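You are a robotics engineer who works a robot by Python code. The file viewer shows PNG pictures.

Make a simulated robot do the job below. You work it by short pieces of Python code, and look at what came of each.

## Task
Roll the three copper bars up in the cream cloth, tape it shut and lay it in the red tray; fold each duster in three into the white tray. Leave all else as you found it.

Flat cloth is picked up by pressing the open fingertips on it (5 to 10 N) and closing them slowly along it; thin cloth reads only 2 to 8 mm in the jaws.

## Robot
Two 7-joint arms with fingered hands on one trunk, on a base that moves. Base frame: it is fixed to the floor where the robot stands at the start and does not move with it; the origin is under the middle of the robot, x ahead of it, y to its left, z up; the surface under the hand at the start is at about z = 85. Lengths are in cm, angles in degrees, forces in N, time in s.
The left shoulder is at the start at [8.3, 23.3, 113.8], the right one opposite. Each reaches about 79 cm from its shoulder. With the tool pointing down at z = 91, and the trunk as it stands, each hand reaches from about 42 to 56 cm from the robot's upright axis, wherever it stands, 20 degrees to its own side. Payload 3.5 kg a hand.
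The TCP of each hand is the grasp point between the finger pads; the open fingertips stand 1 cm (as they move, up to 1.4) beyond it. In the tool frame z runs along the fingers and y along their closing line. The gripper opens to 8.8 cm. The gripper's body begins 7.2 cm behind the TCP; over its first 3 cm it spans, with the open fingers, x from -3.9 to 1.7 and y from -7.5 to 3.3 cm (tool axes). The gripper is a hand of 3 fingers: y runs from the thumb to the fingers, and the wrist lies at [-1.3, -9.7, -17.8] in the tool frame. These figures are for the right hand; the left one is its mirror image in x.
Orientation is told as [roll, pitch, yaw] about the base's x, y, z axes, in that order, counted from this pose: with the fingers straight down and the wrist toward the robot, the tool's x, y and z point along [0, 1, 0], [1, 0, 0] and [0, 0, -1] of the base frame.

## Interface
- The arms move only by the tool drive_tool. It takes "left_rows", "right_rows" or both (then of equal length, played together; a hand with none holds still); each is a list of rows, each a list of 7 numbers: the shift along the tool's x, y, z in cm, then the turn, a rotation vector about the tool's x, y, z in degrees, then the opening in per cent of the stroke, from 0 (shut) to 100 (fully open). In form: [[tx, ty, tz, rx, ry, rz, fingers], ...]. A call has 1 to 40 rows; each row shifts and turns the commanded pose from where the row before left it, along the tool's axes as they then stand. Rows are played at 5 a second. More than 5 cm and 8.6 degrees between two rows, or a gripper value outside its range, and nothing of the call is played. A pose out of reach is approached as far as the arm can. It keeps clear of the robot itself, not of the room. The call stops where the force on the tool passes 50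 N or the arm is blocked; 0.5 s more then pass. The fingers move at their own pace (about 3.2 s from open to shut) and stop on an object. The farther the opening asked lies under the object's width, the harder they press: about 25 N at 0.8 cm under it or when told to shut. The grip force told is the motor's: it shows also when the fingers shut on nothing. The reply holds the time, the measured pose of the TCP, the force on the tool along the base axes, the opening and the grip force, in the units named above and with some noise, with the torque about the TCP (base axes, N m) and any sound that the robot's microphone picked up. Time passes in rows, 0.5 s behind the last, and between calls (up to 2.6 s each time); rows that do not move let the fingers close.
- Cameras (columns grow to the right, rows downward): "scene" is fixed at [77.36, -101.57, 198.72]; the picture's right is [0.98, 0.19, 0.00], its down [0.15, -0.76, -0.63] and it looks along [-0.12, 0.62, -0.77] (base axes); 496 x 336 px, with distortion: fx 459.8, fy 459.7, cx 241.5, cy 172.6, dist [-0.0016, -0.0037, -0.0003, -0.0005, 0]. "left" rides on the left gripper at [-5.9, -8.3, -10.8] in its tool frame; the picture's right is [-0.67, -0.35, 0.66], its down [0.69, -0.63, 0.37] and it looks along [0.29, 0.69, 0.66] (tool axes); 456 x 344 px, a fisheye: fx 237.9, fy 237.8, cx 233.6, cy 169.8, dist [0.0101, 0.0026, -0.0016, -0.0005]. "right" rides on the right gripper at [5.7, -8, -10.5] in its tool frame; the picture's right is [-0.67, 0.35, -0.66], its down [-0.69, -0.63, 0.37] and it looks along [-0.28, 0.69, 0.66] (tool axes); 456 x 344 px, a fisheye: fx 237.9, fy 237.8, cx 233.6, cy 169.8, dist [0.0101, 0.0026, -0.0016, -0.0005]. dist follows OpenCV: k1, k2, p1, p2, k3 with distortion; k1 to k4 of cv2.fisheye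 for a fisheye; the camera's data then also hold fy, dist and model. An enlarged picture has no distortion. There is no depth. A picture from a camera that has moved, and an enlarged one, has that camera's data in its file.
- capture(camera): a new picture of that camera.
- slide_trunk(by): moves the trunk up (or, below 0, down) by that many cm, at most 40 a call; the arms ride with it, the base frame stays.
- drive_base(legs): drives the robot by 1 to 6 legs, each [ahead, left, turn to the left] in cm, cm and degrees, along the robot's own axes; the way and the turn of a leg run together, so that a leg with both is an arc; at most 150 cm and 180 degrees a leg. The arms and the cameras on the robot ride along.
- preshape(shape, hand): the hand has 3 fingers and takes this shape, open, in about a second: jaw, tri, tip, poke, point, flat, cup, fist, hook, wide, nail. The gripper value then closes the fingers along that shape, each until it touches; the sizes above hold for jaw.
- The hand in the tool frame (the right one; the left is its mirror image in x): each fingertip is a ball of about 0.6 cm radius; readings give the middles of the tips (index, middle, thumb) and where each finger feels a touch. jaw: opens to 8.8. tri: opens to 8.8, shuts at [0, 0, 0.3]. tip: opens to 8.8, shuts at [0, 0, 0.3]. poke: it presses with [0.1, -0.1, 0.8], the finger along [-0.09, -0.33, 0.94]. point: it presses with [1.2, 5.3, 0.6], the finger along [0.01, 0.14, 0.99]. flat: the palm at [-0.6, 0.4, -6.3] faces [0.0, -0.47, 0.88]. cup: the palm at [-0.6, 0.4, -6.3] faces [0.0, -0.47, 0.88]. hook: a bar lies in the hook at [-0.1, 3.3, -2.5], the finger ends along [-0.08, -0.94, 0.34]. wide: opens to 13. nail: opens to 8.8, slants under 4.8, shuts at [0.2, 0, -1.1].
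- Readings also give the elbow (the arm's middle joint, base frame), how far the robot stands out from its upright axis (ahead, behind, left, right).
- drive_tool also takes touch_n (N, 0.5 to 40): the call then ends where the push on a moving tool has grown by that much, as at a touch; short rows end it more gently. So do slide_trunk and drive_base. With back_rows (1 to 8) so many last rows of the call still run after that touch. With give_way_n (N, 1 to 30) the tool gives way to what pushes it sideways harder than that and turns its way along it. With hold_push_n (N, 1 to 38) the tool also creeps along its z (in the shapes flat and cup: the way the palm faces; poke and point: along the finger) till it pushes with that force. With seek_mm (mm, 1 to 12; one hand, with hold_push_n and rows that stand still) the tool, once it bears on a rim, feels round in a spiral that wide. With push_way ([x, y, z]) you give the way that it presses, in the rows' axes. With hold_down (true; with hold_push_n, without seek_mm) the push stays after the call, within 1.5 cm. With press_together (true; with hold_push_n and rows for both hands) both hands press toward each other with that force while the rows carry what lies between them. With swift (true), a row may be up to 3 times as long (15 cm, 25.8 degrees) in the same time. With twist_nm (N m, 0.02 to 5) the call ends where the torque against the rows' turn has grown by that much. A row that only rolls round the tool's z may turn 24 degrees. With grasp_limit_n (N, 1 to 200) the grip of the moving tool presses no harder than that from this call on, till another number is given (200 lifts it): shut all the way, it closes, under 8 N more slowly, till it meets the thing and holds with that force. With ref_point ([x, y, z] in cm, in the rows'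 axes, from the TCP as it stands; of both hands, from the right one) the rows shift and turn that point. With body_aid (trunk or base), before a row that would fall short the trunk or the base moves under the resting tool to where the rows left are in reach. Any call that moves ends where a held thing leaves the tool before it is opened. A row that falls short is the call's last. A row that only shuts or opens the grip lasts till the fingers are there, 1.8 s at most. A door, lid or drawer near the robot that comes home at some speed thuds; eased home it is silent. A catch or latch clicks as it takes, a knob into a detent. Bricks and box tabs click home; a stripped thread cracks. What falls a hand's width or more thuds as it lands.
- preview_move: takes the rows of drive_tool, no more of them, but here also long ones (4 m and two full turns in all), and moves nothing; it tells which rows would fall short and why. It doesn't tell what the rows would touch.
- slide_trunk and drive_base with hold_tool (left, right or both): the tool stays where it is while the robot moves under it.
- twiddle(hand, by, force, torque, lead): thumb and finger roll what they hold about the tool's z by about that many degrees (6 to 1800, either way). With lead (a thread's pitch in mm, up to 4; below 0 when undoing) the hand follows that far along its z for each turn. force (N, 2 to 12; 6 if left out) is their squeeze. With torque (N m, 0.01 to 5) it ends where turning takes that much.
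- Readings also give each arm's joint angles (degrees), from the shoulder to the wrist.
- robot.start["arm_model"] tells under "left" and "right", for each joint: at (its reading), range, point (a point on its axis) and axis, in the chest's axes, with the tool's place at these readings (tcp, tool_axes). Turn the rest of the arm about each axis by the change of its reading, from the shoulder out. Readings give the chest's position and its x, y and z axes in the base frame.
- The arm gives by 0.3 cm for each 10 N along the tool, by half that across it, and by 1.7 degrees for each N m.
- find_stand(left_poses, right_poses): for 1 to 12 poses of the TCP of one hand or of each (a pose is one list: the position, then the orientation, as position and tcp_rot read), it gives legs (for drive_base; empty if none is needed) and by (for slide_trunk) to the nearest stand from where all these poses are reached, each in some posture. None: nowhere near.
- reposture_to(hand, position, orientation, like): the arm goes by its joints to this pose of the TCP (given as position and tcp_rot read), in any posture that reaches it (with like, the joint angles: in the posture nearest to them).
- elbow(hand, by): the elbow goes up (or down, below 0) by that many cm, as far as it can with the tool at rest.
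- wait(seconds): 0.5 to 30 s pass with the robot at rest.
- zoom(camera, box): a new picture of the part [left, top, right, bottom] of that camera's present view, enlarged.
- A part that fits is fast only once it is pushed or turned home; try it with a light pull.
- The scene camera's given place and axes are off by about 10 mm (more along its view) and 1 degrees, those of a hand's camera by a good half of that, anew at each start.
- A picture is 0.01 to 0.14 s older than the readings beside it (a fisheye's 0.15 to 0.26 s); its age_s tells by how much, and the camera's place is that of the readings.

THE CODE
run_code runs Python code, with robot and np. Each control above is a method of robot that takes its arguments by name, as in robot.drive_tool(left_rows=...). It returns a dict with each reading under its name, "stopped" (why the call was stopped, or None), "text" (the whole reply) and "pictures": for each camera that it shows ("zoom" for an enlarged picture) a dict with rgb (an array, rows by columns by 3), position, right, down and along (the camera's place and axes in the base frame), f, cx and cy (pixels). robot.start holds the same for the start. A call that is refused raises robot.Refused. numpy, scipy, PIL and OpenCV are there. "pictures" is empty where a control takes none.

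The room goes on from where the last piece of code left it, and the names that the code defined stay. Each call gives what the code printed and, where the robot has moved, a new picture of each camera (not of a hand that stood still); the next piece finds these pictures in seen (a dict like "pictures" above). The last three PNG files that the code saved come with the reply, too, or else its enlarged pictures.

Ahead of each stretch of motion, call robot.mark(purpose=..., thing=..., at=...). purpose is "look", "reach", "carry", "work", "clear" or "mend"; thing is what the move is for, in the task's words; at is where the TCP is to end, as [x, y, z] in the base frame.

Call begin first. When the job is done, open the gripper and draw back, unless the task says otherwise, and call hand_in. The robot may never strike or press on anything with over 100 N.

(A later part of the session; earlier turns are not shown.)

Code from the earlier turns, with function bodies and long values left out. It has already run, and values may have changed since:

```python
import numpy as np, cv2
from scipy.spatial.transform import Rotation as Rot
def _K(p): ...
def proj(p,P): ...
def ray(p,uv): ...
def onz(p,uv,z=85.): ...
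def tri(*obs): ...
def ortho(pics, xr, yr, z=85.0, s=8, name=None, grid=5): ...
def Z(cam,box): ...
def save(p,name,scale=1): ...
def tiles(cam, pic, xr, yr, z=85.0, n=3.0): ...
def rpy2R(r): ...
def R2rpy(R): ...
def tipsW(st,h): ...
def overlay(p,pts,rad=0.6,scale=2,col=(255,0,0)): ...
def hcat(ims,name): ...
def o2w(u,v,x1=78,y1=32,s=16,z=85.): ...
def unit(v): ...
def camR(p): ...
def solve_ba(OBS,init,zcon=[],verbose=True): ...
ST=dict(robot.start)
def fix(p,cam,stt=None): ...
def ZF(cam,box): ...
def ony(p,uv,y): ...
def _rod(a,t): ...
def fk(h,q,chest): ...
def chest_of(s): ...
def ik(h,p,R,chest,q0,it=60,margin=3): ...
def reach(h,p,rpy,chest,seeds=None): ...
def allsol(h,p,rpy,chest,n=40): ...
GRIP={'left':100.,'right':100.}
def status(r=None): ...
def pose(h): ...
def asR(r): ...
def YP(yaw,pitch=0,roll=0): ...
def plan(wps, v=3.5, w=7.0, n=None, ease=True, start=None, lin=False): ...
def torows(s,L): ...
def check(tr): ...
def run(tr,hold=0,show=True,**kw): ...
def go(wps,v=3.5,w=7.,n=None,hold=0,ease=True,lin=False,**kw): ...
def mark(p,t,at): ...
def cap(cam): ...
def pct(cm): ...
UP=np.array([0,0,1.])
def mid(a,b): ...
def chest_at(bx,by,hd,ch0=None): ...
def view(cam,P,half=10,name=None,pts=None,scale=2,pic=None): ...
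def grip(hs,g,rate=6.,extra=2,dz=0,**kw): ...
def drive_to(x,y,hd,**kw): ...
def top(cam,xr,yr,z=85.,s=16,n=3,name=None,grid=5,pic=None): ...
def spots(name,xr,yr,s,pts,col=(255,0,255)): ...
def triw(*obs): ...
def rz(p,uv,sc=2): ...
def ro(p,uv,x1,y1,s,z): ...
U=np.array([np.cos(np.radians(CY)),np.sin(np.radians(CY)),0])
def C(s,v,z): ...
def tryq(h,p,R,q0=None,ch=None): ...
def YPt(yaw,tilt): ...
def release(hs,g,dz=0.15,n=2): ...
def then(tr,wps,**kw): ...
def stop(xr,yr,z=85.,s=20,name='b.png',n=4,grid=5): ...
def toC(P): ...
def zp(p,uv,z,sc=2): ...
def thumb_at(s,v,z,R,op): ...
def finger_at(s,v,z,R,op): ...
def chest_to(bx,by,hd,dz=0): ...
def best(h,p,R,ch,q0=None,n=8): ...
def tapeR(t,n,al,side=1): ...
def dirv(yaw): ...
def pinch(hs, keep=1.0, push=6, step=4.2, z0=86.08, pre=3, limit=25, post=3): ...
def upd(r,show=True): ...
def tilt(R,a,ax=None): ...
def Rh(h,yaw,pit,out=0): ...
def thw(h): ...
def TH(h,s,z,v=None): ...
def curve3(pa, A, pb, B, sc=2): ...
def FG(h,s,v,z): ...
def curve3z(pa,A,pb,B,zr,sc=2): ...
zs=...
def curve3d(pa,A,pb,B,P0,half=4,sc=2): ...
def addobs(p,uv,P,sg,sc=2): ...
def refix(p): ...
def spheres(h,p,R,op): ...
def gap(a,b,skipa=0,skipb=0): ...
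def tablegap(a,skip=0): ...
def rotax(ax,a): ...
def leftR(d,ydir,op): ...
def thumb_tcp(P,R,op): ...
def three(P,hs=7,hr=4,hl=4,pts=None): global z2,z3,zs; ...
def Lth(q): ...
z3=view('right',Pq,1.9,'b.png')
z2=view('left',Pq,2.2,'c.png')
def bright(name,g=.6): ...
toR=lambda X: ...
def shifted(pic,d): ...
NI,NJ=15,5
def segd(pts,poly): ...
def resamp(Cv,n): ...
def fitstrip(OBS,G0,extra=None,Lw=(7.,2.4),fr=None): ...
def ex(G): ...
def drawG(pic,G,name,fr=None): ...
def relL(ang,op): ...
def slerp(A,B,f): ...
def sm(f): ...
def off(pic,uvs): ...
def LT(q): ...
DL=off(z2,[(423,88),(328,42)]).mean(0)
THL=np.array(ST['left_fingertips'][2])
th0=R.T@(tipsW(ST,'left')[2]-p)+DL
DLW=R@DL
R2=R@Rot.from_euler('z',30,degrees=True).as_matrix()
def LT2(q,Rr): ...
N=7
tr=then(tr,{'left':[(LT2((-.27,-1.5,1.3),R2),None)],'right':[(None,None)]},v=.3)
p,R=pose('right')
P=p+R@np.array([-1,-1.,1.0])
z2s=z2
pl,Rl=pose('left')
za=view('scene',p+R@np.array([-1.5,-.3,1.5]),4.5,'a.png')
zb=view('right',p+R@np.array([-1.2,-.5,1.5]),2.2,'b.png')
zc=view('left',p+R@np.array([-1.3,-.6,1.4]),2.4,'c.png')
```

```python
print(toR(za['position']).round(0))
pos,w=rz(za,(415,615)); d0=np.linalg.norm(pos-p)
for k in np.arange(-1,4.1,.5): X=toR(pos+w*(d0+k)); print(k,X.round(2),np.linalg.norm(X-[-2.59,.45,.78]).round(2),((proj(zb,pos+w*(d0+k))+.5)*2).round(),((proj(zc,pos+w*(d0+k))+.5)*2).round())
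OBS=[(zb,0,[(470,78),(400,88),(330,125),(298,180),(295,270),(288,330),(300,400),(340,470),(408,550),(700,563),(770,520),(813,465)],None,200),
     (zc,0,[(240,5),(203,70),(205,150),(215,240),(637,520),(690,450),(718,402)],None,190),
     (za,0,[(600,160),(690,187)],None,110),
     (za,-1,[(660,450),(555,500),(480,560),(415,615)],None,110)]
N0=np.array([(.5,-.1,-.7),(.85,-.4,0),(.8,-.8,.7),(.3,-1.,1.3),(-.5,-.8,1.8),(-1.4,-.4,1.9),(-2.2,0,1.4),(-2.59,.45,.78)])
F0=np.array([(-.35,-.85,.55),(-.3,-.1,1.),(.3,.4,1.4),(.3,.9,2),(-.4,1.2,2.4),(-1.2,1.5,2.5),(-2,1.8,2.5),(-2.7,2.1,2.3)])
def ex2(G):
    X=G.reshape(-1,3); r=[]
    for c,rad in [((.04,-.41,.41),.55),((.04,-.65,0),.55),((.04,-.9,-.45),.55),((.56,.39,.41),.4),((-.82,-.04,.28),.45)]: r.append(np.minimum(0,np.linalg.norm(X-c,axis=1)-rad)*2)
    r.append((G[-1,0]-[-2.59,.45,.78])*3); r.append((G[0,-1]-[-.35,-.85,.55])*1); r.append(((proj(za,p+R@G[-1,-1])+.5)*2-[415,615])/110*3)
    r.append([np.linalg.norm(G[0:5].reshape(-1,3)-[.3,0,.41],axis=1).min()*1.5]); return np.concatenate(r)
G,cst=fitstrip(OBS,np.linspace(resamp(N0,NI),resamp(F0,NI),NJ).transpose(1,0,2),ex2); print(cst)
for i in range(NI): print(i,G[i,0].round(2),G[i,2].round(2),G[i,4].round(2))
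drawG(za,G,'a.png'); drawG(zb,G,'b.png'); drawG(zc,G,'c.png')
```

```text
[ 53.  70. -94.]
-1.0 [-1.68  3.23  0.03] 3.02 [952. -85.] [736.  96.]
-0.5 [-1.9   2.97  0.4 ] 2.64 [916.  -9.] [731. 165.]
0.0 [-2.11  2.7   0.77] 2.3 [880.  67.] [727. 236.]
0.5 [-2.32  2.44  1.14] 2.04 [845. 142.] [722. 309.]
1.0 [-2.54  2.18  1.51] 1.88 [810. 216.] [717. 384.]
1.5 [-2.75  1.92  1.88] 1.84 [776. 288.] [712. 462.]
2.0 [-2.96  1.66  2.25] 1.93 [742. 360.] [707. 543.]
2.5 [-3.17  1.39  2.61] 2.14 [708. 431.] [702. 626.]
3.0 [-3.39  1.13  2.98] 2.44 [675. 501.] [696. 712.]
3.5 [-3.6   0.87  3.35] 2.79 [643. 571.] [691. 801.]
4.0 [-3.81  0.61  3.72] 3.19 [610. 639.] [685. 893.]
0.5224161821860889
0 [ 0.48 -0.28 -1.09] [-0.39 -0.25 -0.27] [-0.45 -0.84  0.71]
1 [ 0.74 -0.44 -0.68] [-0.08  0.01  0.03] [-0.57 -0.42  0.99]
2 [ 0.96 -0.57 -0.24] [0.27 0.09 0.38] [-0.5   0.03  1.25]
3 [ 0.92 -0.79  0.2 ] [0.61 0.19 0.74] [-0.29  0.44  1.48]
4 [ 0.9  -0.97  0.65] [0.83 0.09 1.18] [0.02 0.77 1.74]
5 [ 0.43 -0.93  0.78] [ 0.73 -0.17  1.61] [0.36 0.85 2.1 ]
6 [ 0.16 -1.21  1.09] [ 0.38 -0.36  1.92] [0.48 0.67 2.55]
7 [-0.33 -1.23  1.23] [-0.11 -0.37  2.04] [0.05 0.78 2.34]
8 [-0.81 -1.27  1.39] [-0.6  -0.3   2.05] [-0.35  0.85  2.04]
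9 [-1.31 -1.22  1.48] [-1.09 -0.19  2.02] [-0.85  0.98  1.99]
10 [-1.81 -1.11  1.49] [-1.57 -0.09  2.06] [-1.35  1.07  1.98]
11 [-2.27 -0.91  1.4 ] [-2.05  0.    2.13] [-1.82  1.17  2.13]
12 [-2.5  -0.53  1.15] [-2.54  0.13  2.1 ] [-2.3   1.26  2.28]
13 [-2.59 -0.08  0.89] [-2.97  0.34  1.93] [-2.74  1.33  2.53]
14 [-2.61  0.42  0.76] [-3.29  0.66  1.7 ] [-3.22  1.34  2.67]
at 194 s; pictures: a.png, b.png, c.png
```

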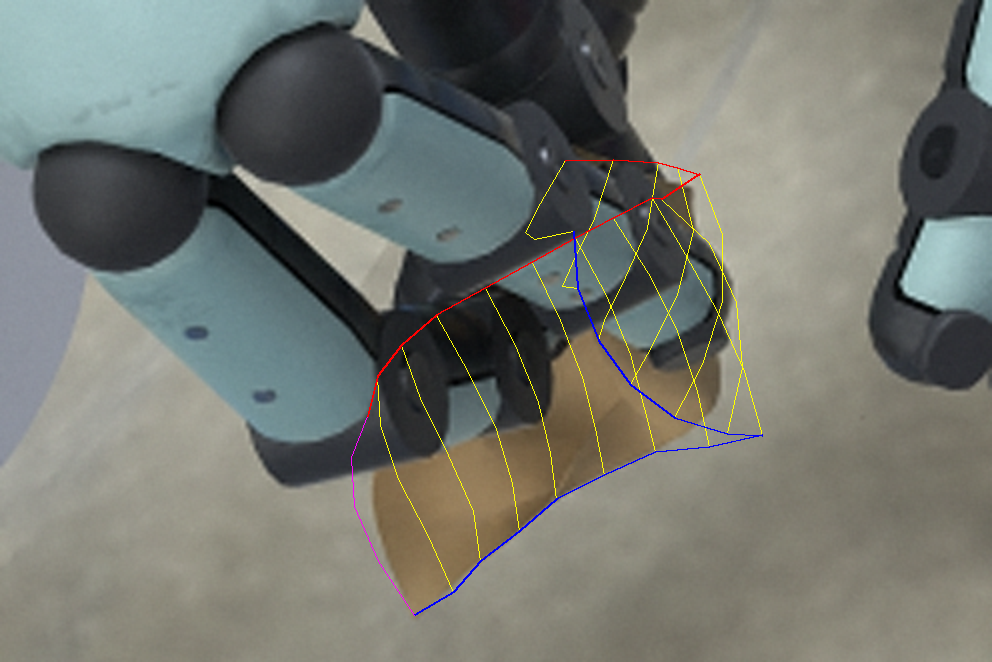

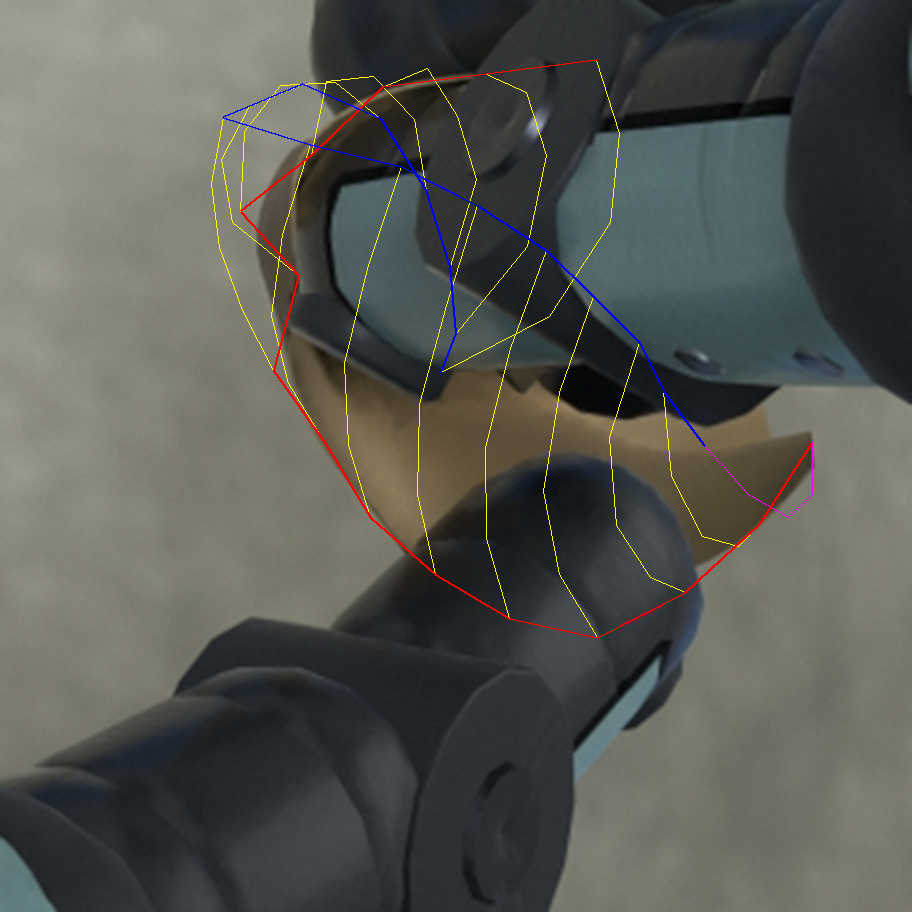

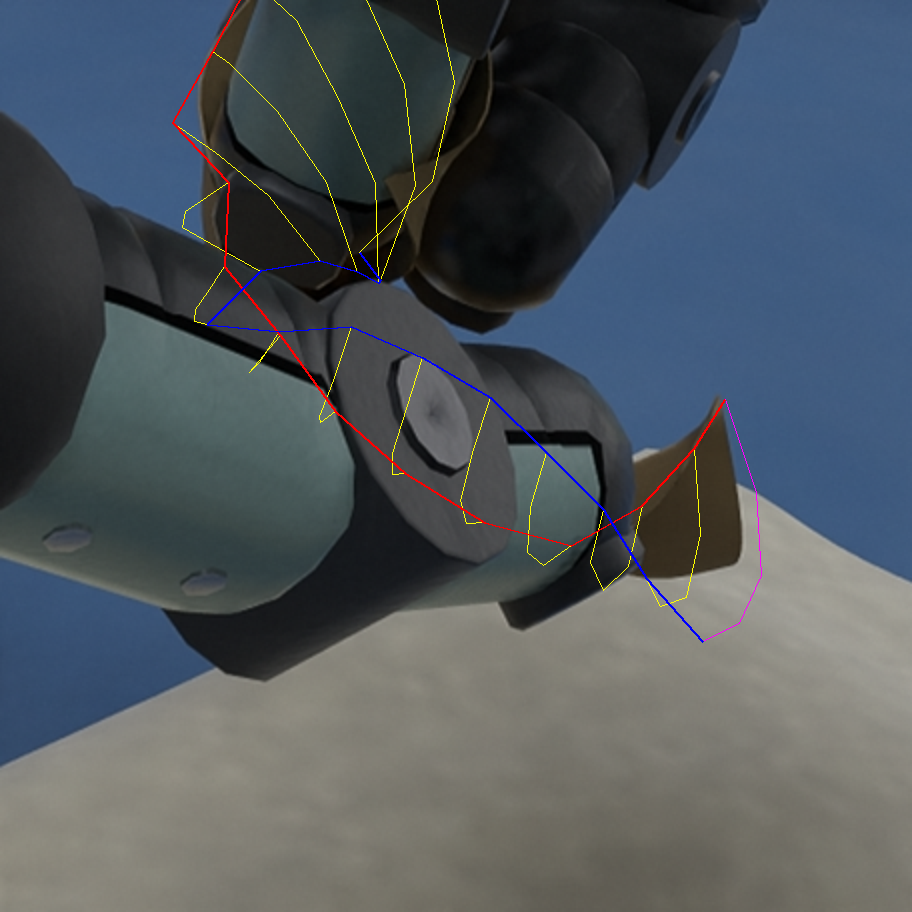

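```python
p,R=pose('right'); pl,Rl=pose('left'); THL=np.array(ST['left_fingertips'][2]); DL=np.array([-.05,0,-.03])
wp=[(-2.05,-1.2,.8),(-2.15,-.1,.85),(-2.2,.6,1.6),(-2.0,.9,2.6),(-1.2,.9,3.4)]
for q in wp: print(q,gap(spheres('left',LT(q),Rl,6.5),spheres('right',p,R,0)))
mark('mend','tape',LT(wp[-1]))
r=go({'left':[(LT(q),None) for q in wp]},v=.42,hold=1)
p,R=pose('right'); print(toR(tipsW(ST,'left')[2]).round(2))
P=p+R@np.array([-.7,0,2.4]); three(P,5,3.5,3.8)
```

```text
(-2.05, -1.2, 0.8) (np.float64(0.7), (np.int64(0), np.int64(0)))
(-2.15, -0.1, 0.85) (np.float64(0.1), (np.int64(0), np.int64(8)))
(-2.2, 0.6, 1.6) (np.float64(0.2), (np.int64(1), np.int64(0)))
(-2.0, 0.9, 2.6) (np.float64(0.8), (np.int64(1), np.int64(0)))
(-1.2, 0.9, 3.4) (np.float64(1.4), (np.int64(1), np.int64(0)))
t 196.8 stopped: None | base [-13.88, -22.64, -6.5]
  l [47.21, -37.73, 92.82] [-64.0, -34.5, -22.0] F [2.6, 4.8, -3.9] open 6.37 grip 0.0 q [52, 9, -20, 65, 115, -39, -20]
  r [43.51, -36.0, 94.02] [22.6, 1.1, -73.1] F [-1.8, 1.2, 0.3] open 0.0 grip 7.6 q [57, -4, -17, 92, 40, -158, 158]
  > left joints allow a turn about the tool's z of: [40.0, -10.0]
[-0.94  0.96  3.42]
at 197 s; pictures: scene, left, a.png, b.png, c.png
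```

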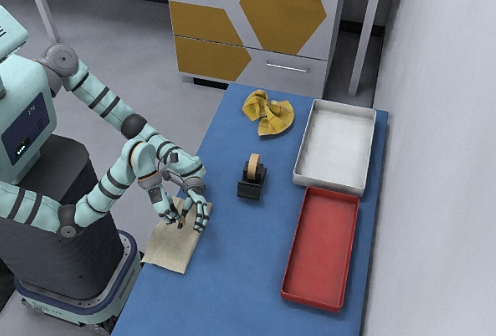

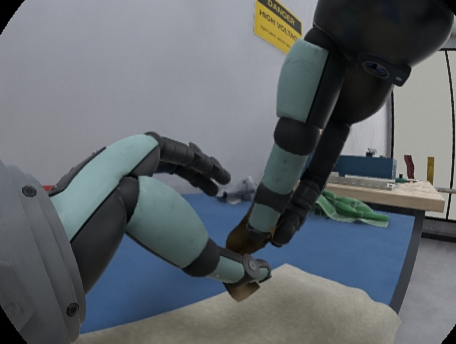

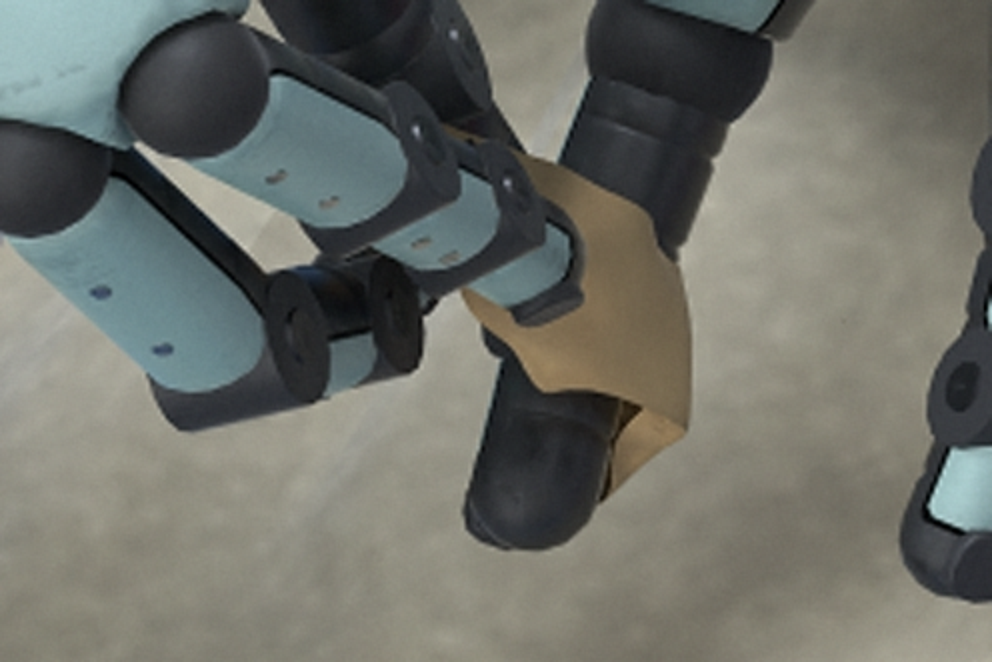

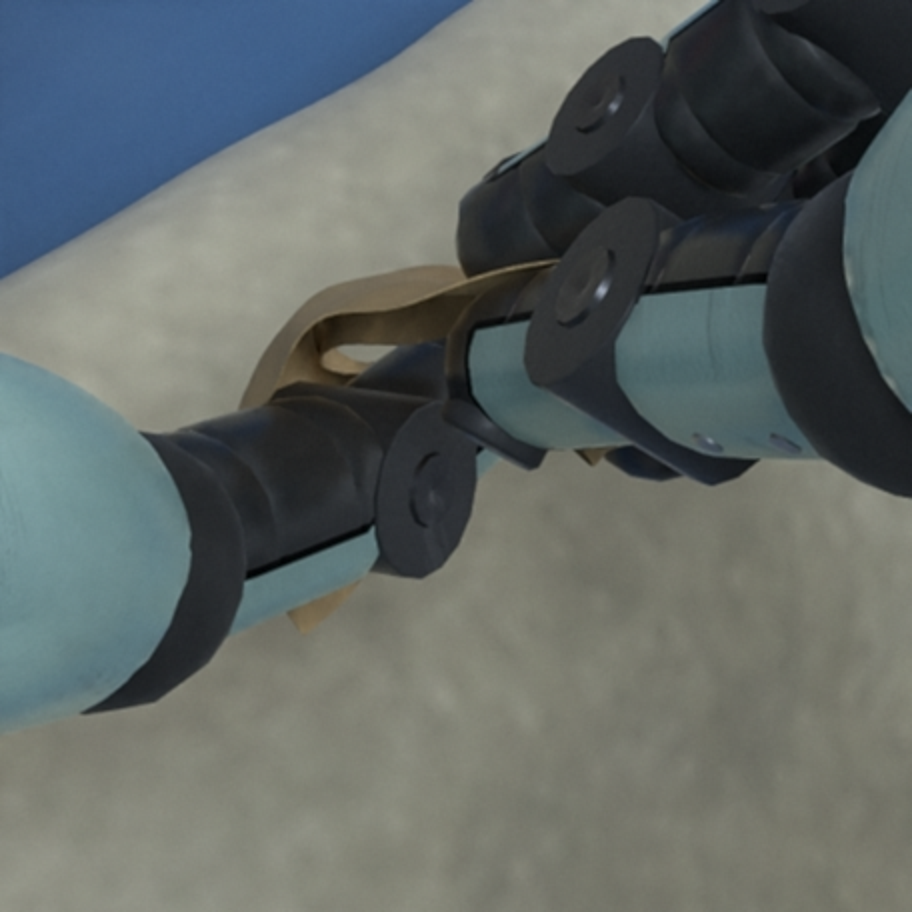

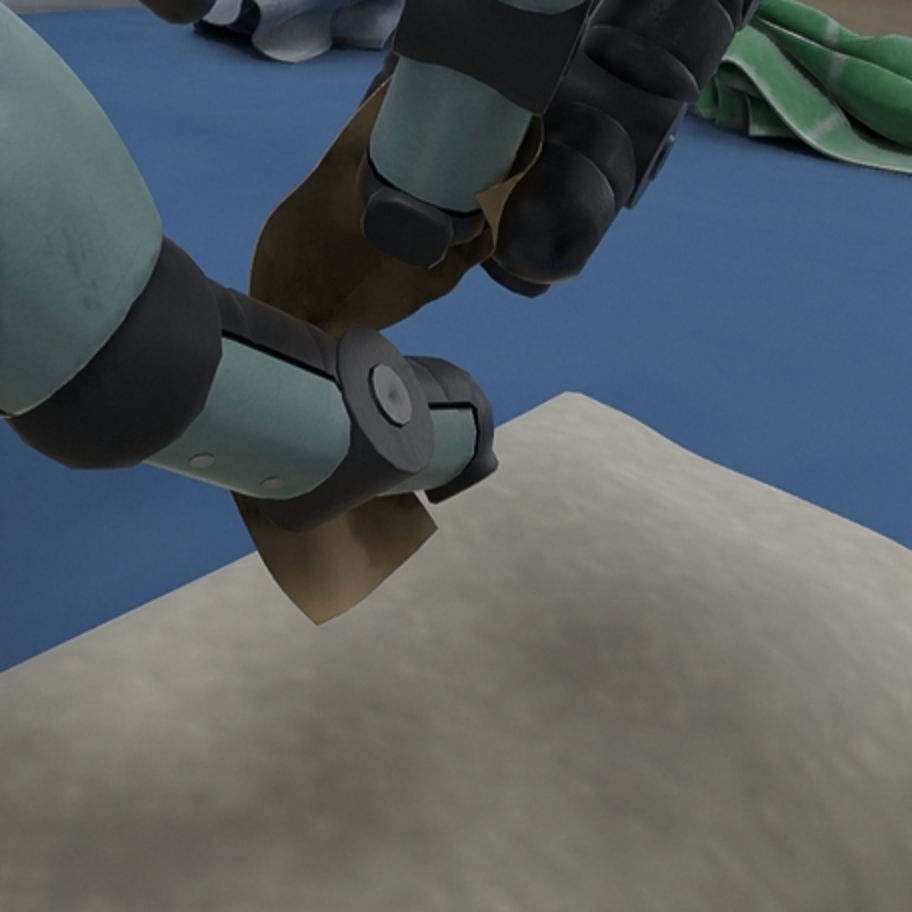

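```python
z2s=z2; pl,Rl=pose('left')
for nm,a,b in [('B near',(305,632),(317,623)),('left thumb disc',(428,490),(391,394)),('near edge kink',(320,322),(258,240)),('A far corner',(595,464),(476,194))]:
    X,e=triw(rz(z3,a),rz(z2s,b)); print(nm,toR(X).round(2),e.round(3))
for nm,a,b in [('B far',(603,500),(437,528)),('near kink',(645,212),(258,240)),('far kink',(545,390),(400,322))]:
    X,e=triw(rz(zs,a),rz(z2s,b)); print(nm,toR(X).round(2),e.round(3))
A=[(555,262),(480,275),(420,303),(360,312),(320,322),(295,350),(275,385)]
B=[(388,80),(340,130),(310,175),(270,215),(253,260),(250,300),(232,492),(260,555),(317,623)]
for uv,Xs in zip(A,curve3d(z3,A,z2s,B,P)): print(uv,[toR(X).round(2).tolist() for X in Xs])
A=[(465,300),(510,355),(545,390),(600,395),(650,410),(686,430),(650,462),(603,500)]
B=[(495,240),(470,272),(440,298),(400,322),(370,332),(380,420),(415,492),(437,528)]
for uv,Xs in zip(A,curve3d(zs,A,z2s,B,P)): print('far',uv,[toR(X).round(2).tolist() for X in Xs])
print(toR(tipsW(ST,'left')).round(2))
```

```text
B near [-1.02 -1.39  4.28] [0.03 0.03]
left thumb disc [-0.55 -0.73  2.37] [0. 0.]
near edge kink [ 1.24 -0.66  1.83] [0.08 0.08]
A far corner [-0.47 -1.14  0.04] [0.06 0.06]
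B far [-1.09  0.73  4.34] [0.43 0.43]
near kink [ 1.27 -0.74  1.84] [0.01 0.01]
far kink [-0.17  0.62  2.36] [0.02 0.02]
(555, 262) []
(480, 275) [[0.96, -0.56, 0.05]]
(420, 303) [[1.06, -0.75, 0.53]]
(360, 312) [[1.18, -0.72, 1.17]]
(320, 322) [[1.28, -0.79, 1.52]]
(295, 350) [[1.21, -0.9, 1.86]]
(275, 385) [[1.04, -0.97, 2.3], [1.02, -0.95, 2.35], [1.01, -0.92, 2.39], [-0.42, 1.48, 6.45]]
far (465, 300) [[-0.55, -0.02, 1.36], [-1.4, -1.15, 2.89]]
far (510, 355) [[-0.34, 0.39, 1.92], [-1.0, -0.47, 3.11]]
far (545, 390) [[-0.18, 0.64, 2.34], [-0.64, 0.02, 3.19]]
far (600, 395) []
far (650, 410) []
far (686, 430) []
far (650, 462) []
far (603, 500) [[0.09, 1.66, 3.03], [-0.19, 1.29, 3.55]]
[[ 5.22  4.98  0.77]
 [ 5.68  4.93  2.01]
 [-0.94  0.96  3.42]]
at 197 s; pictures: none, as the robot has not moved
```

```python
p,R=pose('right'); pl,Rl=pose('left'); THL=np.array(ST['left_fingertips'][2]); DL=np.array([0,0,0.])
wp=[(.2,1.0,3.8),(1.6,1.1,4.1),(3.0,1.3,4.2),(4.3,1.5,4.6)]
for q in wp: print(q,gap(spheres('left',LT(q),Rl,6.5),spheres('right',p,R,0)),tablegap(spheres('left',LT(q),Rl,6.5)))
tr=plan({'left':[(LT(q),None) for q in wp]},v=.45); t=check(tr)
if 'every row' in t:
    mark('mend','tape',LT(wp[-1]))
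    r=run(tr,hold=1)
    p,R=pose('right'); print(toR(tipsW(ST,'left')[2]).round(2))
    P=p+R@np.array([1.5,0,2.8]); three(P,6,4.5,4.8)
```

```text
(0.2, 1.0, 3.8) (np.float64(1.9), (np.int64(1), np.int64(0))) (np.float64(2.9), 15)
(1.6, 1.1, 4.1) (np.float64(2.7), (np.int64(1), np.int64(4))) (np.float64(3.1), 15)
(3.0, 1.3, 4.2) (np.float64(3.5), (np.int64(1), np.int64(4))) (np.float64(3.6), 15)
(4.3, 1.5, 4.6) (np.float64(4.6), (np.int64(0), np.int64(4))) (np.float64(3.7), 15)
preview(14 rows): every row is in reach
left fingertips at the last pose, as now bent (base frame): [[54.9, -38.3, 96.1], [55.9, -38.0, 95.1], [49.4, -35.7, 91.4]]
t 200.2 stopped: None | base [-13.88, -22.64, -6.5]
  l [52.44, -36.82, 93.73] [-64.1, -34.5, -22.0] F [3.4, 5.5, -3.9] open 6.41 grip 0.0 q [62, 7, -11, 44, 124, -49, -29]
  r [43.51, -36.0, 94.01] [22.6, 1.1, -73.1] F [-1.1, 0.8, 0.7] open 0.0 grip 7.3 q [57, -4, -17, 92, 40, -158, 158]
  > left joints allow a turn about the tool's z of: [10.0, -20.0]
[4.22 1.47 4.65]
at 201 s; pictures: scene, left, a.png, b.png, c.png
```

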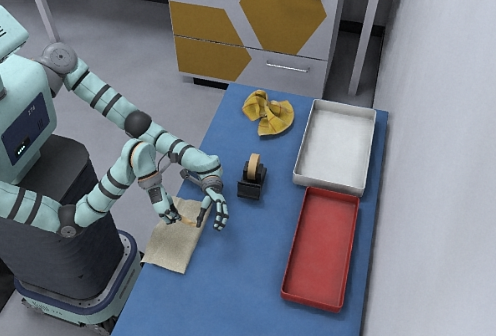

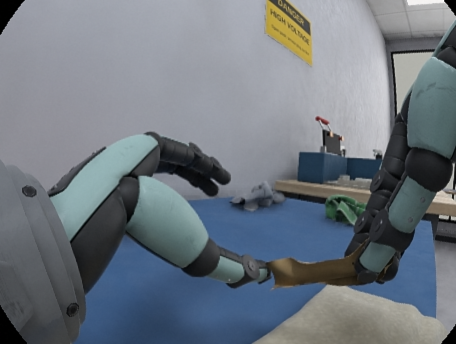

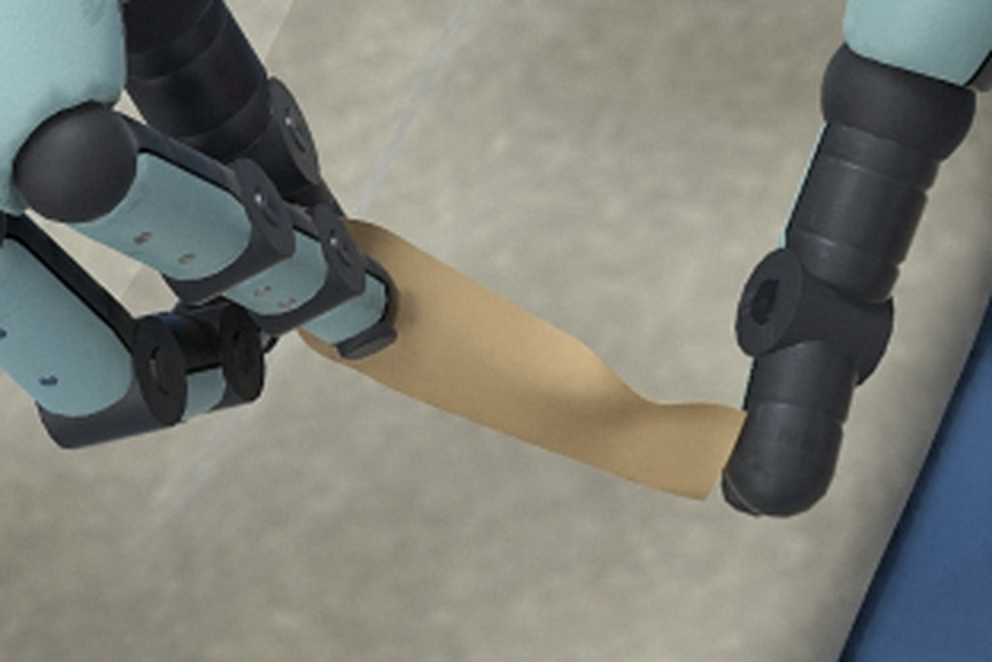

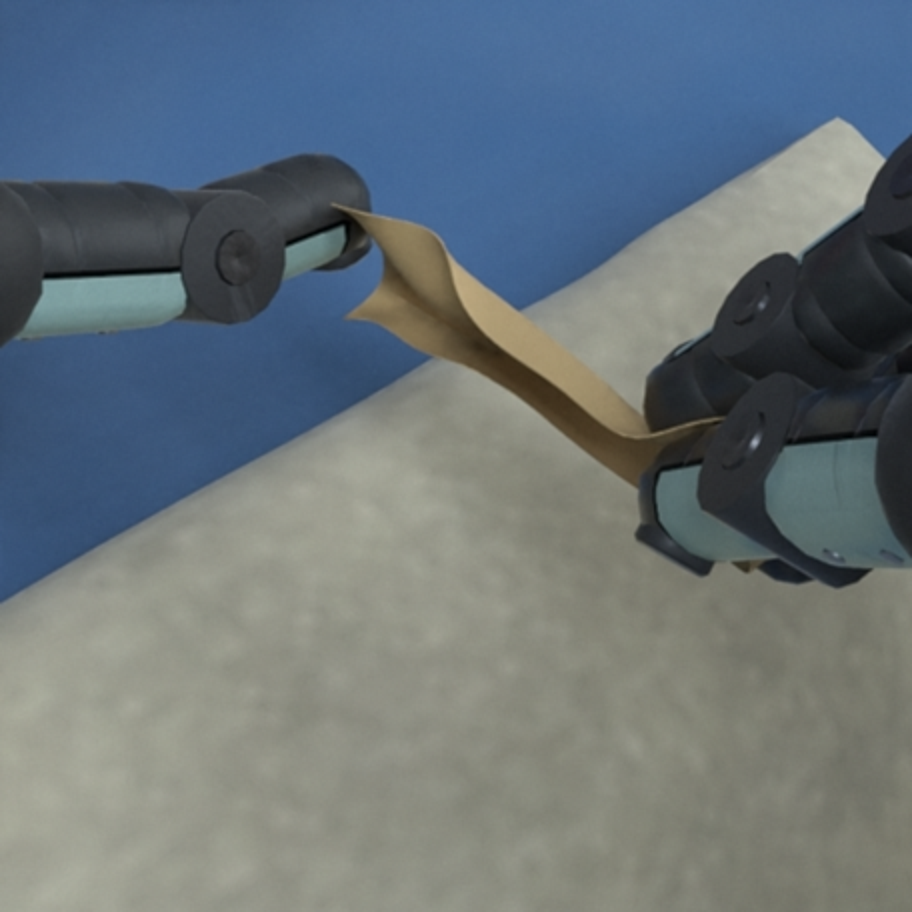

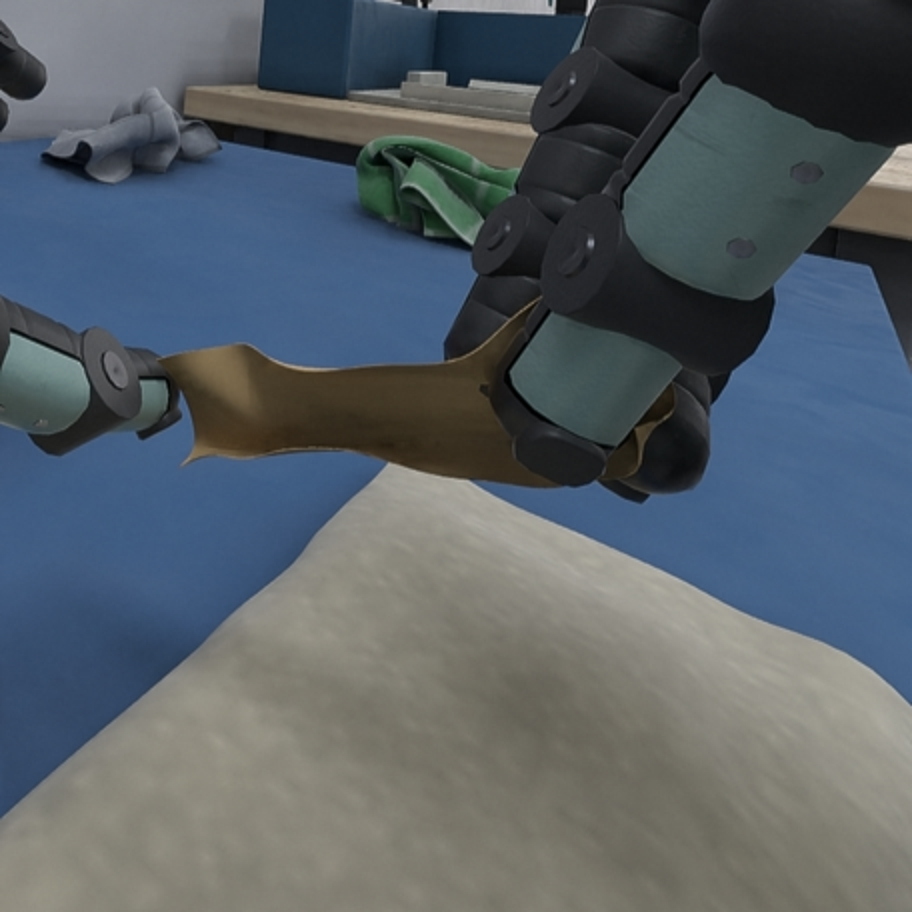

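```python
for nm,a,b,c in [('B near',(333,205),(160,359),(745,412)),('B far',(347,318),(182,465),(705,500))]:
    X,e=triw(rz(z3,a),rz(z2,b),rz(zs,c)); print(nm,toR(X).round(2),e.round(3))
A=[(440,238),(460,300),(530,372),(600,420),(640,436),(690,425)]
B=[(160,359),(245,345),(275,362),(330,370),(400,366),(460,360),(500,330),(540,298)]
NE=[]
for uv,Xs in zip(A,curve3d(z3,A,z2,B,P)): print(uv,[toR(X).round(2).tolist() for X in Xs])
A=[(380,325),(420,352),(480,372),(540,412),(600,462),(635,487)]
B=[(182,465),(200,458),(300,452),(350,452),(420,472),(480,483),(560,487)]
for uv,Xs in zip(A,curve3d(z3,A,z2,B,P)): print('far',uv,[toR(X).round(2).tolist() for X in Xs])
A=[(355,218),(430,255),(510,305),(585,345),(645,402),(700,405)]
B=[(333,205),(440,238),(460,300),(530,372),(600,420),(640,436),(720,420)]
for uv,Xs in zip(A,curve3d(zs,A,z3,B,P)): print('near s',uv,[toR(X).round(2).tolist() for X in Xs])
A=[(305,340),(350,365),(420,400),(520,435),(620,477)]
B=[(347,318),(380,325),(420,352),(480,372),(540,412),(600,462),(635,487),(700,540)]
for uv,Xs in zip(A,curve3d(zs,A,z3,B,P)): print('far s',uv,[toR(X).round(2).tolist() for X in Xs])
_=stop((30,56),(-52,-18),85.3,26,'a.png')
```

```text
B near [4.26 1.32 3.74] [0.02 0.03 0.04]
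B far [3.06 1.36 5.16] [0.08 0.07 0.07]
(440, 238) [[3.26, 1.27, 2.72]]
(460, 300) [[2.76, 0.58, 2.34]]
(530, 372) [[1.91, -0.04, 1.55]]
(600, 420) [[1.28, -0.43, 0.79]]
(640, 436) [[1.01, -0.57, 0.33]]
(690, 425) [[0.82, -0.42, -0.14]]
far (380, 325) [[2.84, 1.11, 4.55]]
far (420, 352) [[2.4, 0.81, 3.94]]
far (480, 372) [[1.83, 0.8, 3.41]]
far (540, 412) [[1.19, 0.51, 2.78]]
far (600, 462) [[0.45, 0.25, 2.32]]
far (635, 487) [[0.07, 0.13, 2.04]]
near s (355, 218) [[0.96, -0.56, 0.05]]
near s (430, 255) [[1.49, -0.35, 0.96]]
near s (510, 305) [[2.14, 0.13, 1.78]]
near s (585, 345) [[2.86, 0.64, 2.34]]
near s (645, 402) [[3.36, 1.31, 2.9]]
near s (700, 405) [[3.89, 1.3, 3.33]]
far s (305, 340) [[-0.57, -0.14, 1.56]]
far s (350, 365) [[-0.19, 0.11, 1.99]]
far s (420, 400) [[0.42, 0.46, 2.64]]
far s (520, 435) [[1.38, 0.86, 3.41]]
far s (620, 477) [[2.2, 1.18, 4.45]]
at 201 s; pictures: a.png
```

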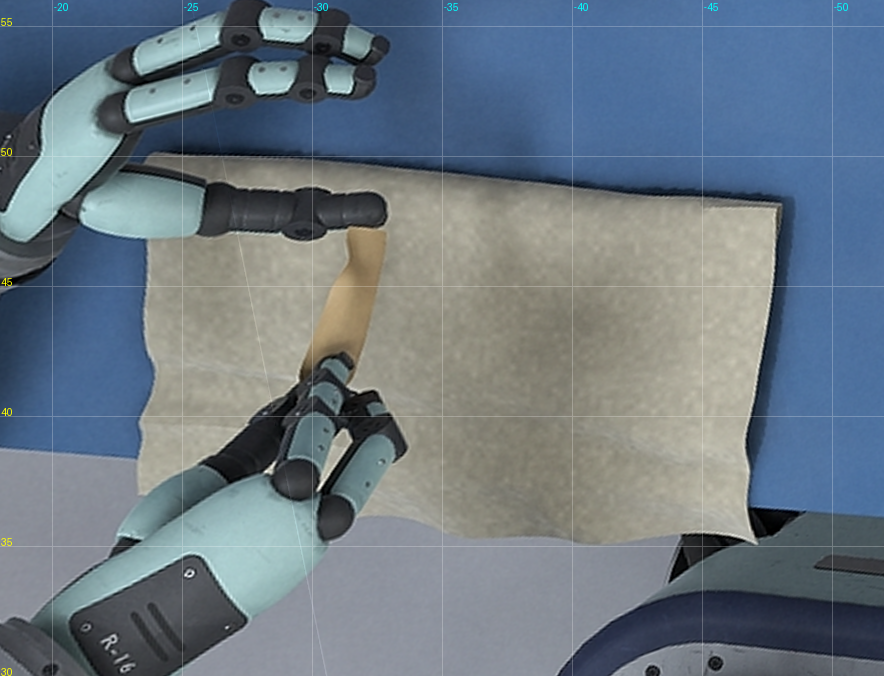

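```python
TB=np.array([3.66,1.34,4.45]); tt=unit(TB-[.45,.05,1.1]); tw=unit(np.array([-.7,.15,.7])); tw=unit(tw-tt*(tt@tw)); tn=np.cross(tt,tw); TF=np.array([tt,tw,tn]).T
print(tt.round(2),tw.round(2),tn.round(2))
def tapepose(Bw,beta,az=0,rl=0):
    h=Rot.from_euler('z',az,degrees=True).apply(U); t=np.cos(np.radians(beta))*h-np.sin(np.radians(beta))*UP; n=-(np.cos(np.radians(beta))*UP+np.sin(np.radians(beta))*h)
    n=Rot.from_rotvec(t*np.radians(rl)).apply(n); Rr=np.array([t,np.cross(n,t),n]).T@TF.T
    return Bw-Rr@TB,Rr
ch=chest_of(ST)
for az in (0,10,20):
  for beta in (20,10,0):
    a,Ra=tapepose(C(-2.3,-2.8,85.35),beta,az); print(az,beta,toC(a).round(1),np.round(R2rpy(Ra)),best('right',a,Ra,ch),tablegap(spheres('right',a,Ra,0)))
a,Ra=tapepose(C(-2.3,-2.8,85.35),8,0)
for rol,pit,yaw in [(0,0,-6),(-15,0,-6),(-20,0,-25),(-20,10,-25),(0,10,-45),(-10,15,-60),(-30,0,-6)]:
    Rb=YP(yaw,pit,rol); b=C(-3.1,-2.8,86.1); print((rol,pit,yaw),best('left',b,Rb,ch),gap(spheres('left',b,Rb,0),spheres('right',a,Ra,0)),tablegap(spheres('left',b,Rb,0)))
# tail's edge at the middle, from two views
za=view('scene',C(-4,-3,85),8,'a.png',[C(-5.8,-2.8,84.5),C(-3.8,-2.8,85),C(0,-2.8,85.3)]); zb=view('right',C(-4,-3,85),7,'b.png',[C(-5.8,-2.8,84.5),C(-3.8,-2.8,85),C(0,-2.8,85.3)])
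```

```text
[0.67 0.27 0.7 ] [-0.74  0.13  0.66] [ 0.08 -0.95  0.29]
0 20 [-7.7 -2.4 87.7] [-31. -54. -19.] (array([  47.,    7.,  -67.,   92.,   10., -161.,  134.]), np.float64(0.0), array([ 10., -48.,  88.])) (np.float64(3.6), 4)
0 10 [-8.1 -2.4 86.7] [-26. -63. -23.] (array([  46.,    7.,  -70.,   86.,    2., -161.,  143.]), np.float64(0.0), array([  9., -47.,  88.])) (np.float64(3.4), 4)
0 0 [-8.2 -2.4 85.7] [-16. -73. -32.] (array([  44.,    5.,  -71.,   78.,   -5., -161.,  153.]), np.float64(0.02), array([  8., -46.,  87.])) (np.float64(3.3), 4)
10 20 [-7.7 -3.4 87.7] [-31. -54.  -9.] (array([  52.,   18.,  -76.,  102.,   20., -161.,  140.]), np.float64(0.0), array([ 12., -52.,  91.])) (np.float64(3.6), 4)
10 10 [-8.  -3.4 86.7] [-26. -63. -13.] (array([  50.,   17.,  -79.,   97.,   11., -161.,  148.]), np.float64(0.0), array([ 11., -52.,  90.])) (np.float64(3.4), 4)
10 0 [-8.2 -3.4 85.7] [-16. -73. -22.] (array([  48.,   14.,  -80.,   89.,    3., -161.,  157.]), np.float64(0.0), array([ 10., -51.,  89.])) (np.float64(3.3), 4)
20 20 [-7.5 -4.3 87.7] [-31. -54.   1.] (array([  59.,   27.,  -85.,  110.,   24., -155.,  144.]), np.float64(0.0), array([ 14., -56.,  94.])) (np.float64(3.6), 4)
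20 10 [-7.8 -4.4 86.7] [-26. -63.  -3.] (array([  56.,   25.,  -88.,  105.,   15., -157.,  152.]), np.float64(0.0), array([ 13., -56.,  93.])) (np.float64(3.3), 4)
20 0 [-8.  -4.4 85.7] [-16. -73. -12.] (array([  53.,   23.,  -89.,   97.,    7., -158.,  161.]), np.float64(0.01), array([ 12., -55.,  91.])) (np.float64(3.2), 4)
(0, 0, -6) (array([  56.,   -1.,  -35.,   87.,   40., -121.,   92.]), np.float64(0.0), array([17., -9., 92.])) (np.float64(0.5), (np.int64(2), np.int64(6))) (np.float64(0.2), 0)
(-15, 0, -6) (array([  51.,    4.,  -34.,   94.,   42., -107.,   91.]), np.float64(0.0), array([17., -5., 91.])) (np.float64(-0.2), (np.int64(2), np.int64(6))) (np.float64(-0.0), 8)
(-20, 0, -25) (array([ 62.,  24., -49.,  94.,  62., -80.,  79.]), np.float64(0.0), array([22.,  2., 96.])) (np.float64(0.2), (np.int64(2), np.int64(6))) (np.float64(-0.1), 8)
(-20, 10, -25) (array([ 71.,  26., -56.,  86.,  77., -80.,  81.]), np.float64(0.0), array([ 25.,   1., 101.])) (np.float64(0.9), (np.int64(2), np.int64(6))) (np.float64(-0.2), 8)
(0, 10, -45) (array([ 80.,  23., -64.,  82.,  81., -84.,  59.]), np.float64(0.02), array([ 26.,  -2., 104.])) (np.float64(1.0), (np.int64(2), np.int64(6))) (np.float64(0.1), 4)
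(-10, 15, -60) (array([ 82.,  21., -62.,  69., 100., -82.,  34.]), np.float64(0.0), array([ 26.,  -3., 105.])) (np.float64(2.3), (np.int64(2), np.int64(6))) (np.float64(-0.1), 8)
(-30, 0, -6) (array([ 46.,   9., -32.,  99.,  43., -90.,  89.]), np.float64(0.0), array([16., -2., 89.])) (np.float64(-0.4), (np.int64(2), np.int64(6))) (np.float64(-0.2), 8)
at 201 s; pictures: a.png, b.png
```

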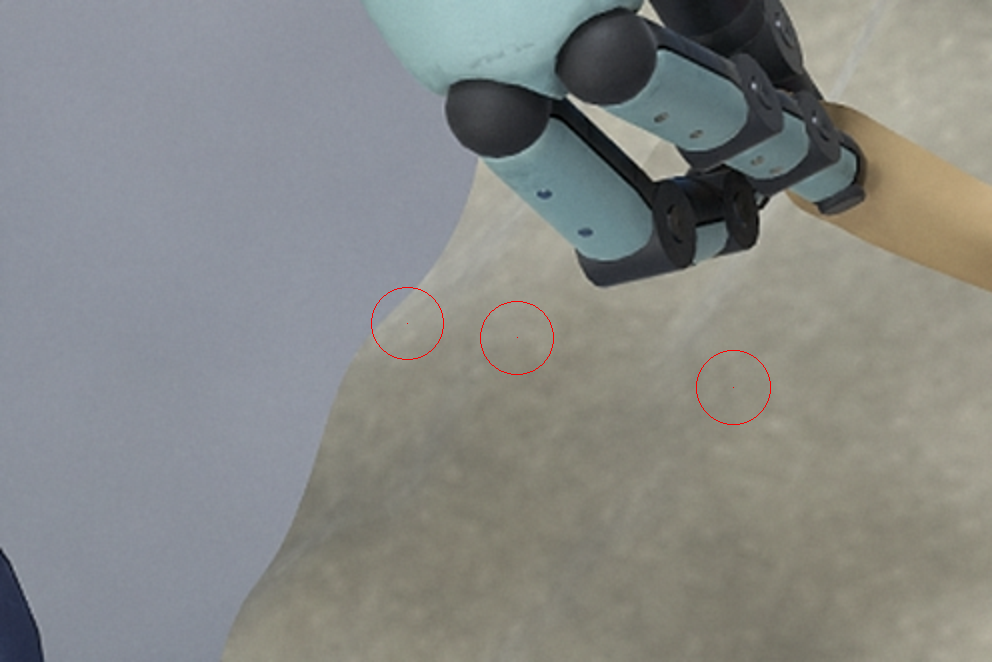

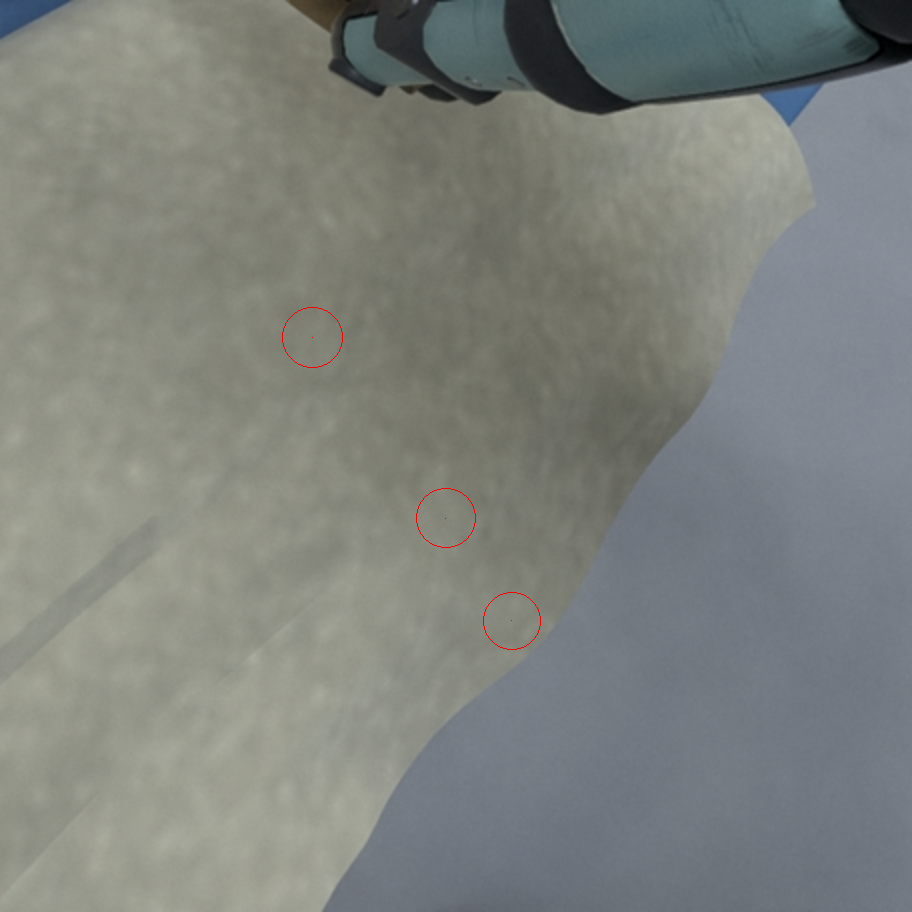

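```python
def gaps(tr): return [(float(gap(spheres('left',l[0],l[1],l[2]*.088),spheres('right',r_[0],r_[1],r_[2]*.088))[0]),float(tablegap(spheres('left',l[0],l[1],l[2]*.088))[0]),float(tablegap(spheres('right',r_[0],r_[1],r_[2]*.088))[0])) for l,r_ in zip(tr['left'],tr['right'])]
p,R=pose('right'); pl,Rl=pose('left')
a1,Ra1=tapepose(C(-2.2,-2.8,86.3),15,8)
a2,Ra2=tapepose(C(-2.2,-2.8,85.3),5,8)
RLp=YP(-16,-14,-20); opL=8.0
bp=thumb_tcp(C(-3.0,-2.8,85.8),RLp,opL)
print('press',toC(bp).round(1),best('left',bp,RLp,ch),gap(spheres('left',bp,RLp,opL),spheres('right',a2,Ra2,0)),(bp+RLp@np.array([.9,4.6,.3]))[2])
b1=bp+UP*4.5+U*1.5
tr=plan({'left':[(np.array([48.,-32.,97.5]),slerp(Rl,RLp,.55),pct(7.3)),(b1,RLp,pct(opL))],'right':[(np.array([39.5,-36.5,92.5]),slerp(R,Ra1,.42)),(a1,Ra1)]},v=2.5,w=6.5)
print(gaps(tr)); print([(toC(a+Ra@TB)).round(1).tolist() for a,Ra,g in tr['right']])
check(tr)
```

```text
press [ 1.3 -3.5 87.1] (array([ 49.,   8., -32.,  92.,  32., -78.,  68.]), np.float64(0.0), array([17., -3., 90.])) (np.float64(1.9), (np.int64(2), np.int64(6))) 87.6693217430066
[(4.2, 4.9, 7.7), (1.3, 7.4, 7.6), (-1.8, 8.5, 7.4), (-2.7, 9.3, 7.1), (-0.2, 9.8, 6.7), (2.6, 10.1, 6.3), (4.2, 10.0, 5.9), (5.1, 9.7, 5.3), (5.1, 9.2, 4.8), (4.5, 8.5, 4.4), (4.0, 7.5, 4.1), (3.5, 6.3, 4.0), (3.1, 5.1, 4.1), (3.0, 4.6, 4.1)]
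[[7.0, -2.9, 91.2], [6.4, -3.2, 91.1], [5.7, -3.5, 90.9], [5.0, -3.7, 90.6], [4.2, -3.8, 90.3], [3.5, -4.0, 90.0], [2.7, -4.0, 89.7], [2.0, -4.0, 89.3], [1.2, -3.9, 88.8], [0.4, -3.7, 88.3], [-0.4, -3.5, 87.7], [-1.3, -3.2, 87.1], [-1.9, -2.9, 86.5], [-2.2, -2.8, 86.3]]
preview(14 rows): every row is in reach
left fingertips at the last pose, as now bent (base frame): [[47.6, -37.6, 92.4], [48.1, -36.4, 92.0], [40.4, -35.0, 90.4]]
right fingertips at the last pose, as now bent (base frame): [[34.4, -34.5, 88.2], [33.2, -35.6, 88.3], [33.7, -34.8, 87.6]]
at 201 s; pictures: scene
```

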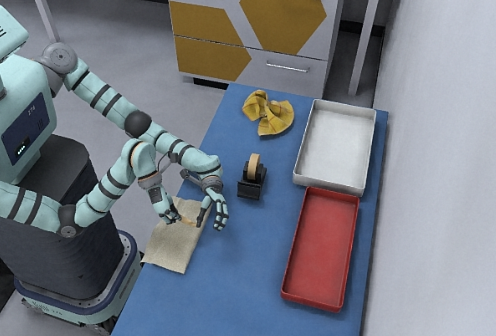

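```python
bestc=None; rs=np.random.default_rng(0)
for k in range(400):
    l1=np.array([rs.uniform(49,54),rs.uniform(-36,-27),rs.uniform(93,97)]); f1=rs.uniform(.05,.4); g1=rs.uniform(.3,.65)
    l2=np.array([rs.uniform(45,51),rs.uniform(-36,-28),rs.uniform(93,97)]); f2=rs.uniform(.5,.85); g2=rs.uniform(.7,1)
    tr=plan({'left':[(l1,slerp(Rl,RLp,f1),pct(7)),(l2,slerp(Rl,RLp,f2),pct(7.6)),(b1,RLp,pct(opL))],'right':[(p+(a1-p)*g1,slerp(R,Ra1,g1)),(p+(a1-p)*g2,slerp(R,Ra1,g2)),(a1,Ra1)]},v=2.5,w=7)
    g=np.array(gaps(tr)); L=np.linalg.norm(l1-pl)+np.linalg.norm(l2-l1)+np.linalg.norm(b1-l2)
    c=max(0,3-g[:,0].min())*10+max(0,3-g[:,1].min())*10+L*.5+len(g)*.5
    if bestc is None or c<bestc[0]: bestc=(c,l1,f1,g1,l2,f2,g2,tr)
print(bestc[:-1]); tr=bestc[-1]; print(gaps(tr)); check(tr)
print('tape-left',[round(float((np.linalg.norm(spheres('left',l[0],l[1],l[2]*.088)[0]-(a+Ra@TB),axis=1)-spheres('left',l[0],l[1],l[2]*.088)[1]).min()),1) for l,(a,Ra,g) in zip(tr['left'],tr['right'])])
```

```text
(np.float64(15.160540642350892), array([ 53.58, -34.85,  93.29]), 0.07461418874922633, 0.6040990030215618, array([ 48.8 , -32.03,  93.65]), 0.7358067032045458, 0.7954052163537394)
[(4.9, 3.7, 7.5), (3.9, 3.7, 7.0), (3.4, 3.8, 6.5), (3.7, 3.9, 5.9), (4.6, 4.0, 5.3), (5.9, 4.2, 4.9), (7.4, 4.3, 4.4), (8.7, 5.4, 4.1), (8.8, 5.6, 3.9), (8.1, 5.8, 3.8), (7.5, 6.1, 3.7), (7.0, 6.3, 3.7), (6.6, 6.3, 3.7), (5.1, 5.7, 3.8), (3.5, 4.9, 4.0), (3.0, 4.6, 4.1)]
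preview(16 rows): every row is in reach
left fingertips at the last pose, as now bent (base frame): [[47.6, -37.6, 92.4], [48.1, -36.4, 92.0], [40.4, -35.0, 90.5]]
right fingertips at the last pose, as now bent (base frame): [[34.4, -34.5, 88.2], [33.3, -35.5, 88.2], [33.7, -34.8, 87.6]]
tape-left [0.8, 2.1, 3.4, 4.6, 5.6, 6.4, 7.1, 7.6, 7.6, 7.4, 7.1, 6.9, 6.4, 4.9, 3.7, 3.4]
at 201 s; pictures: scene
```

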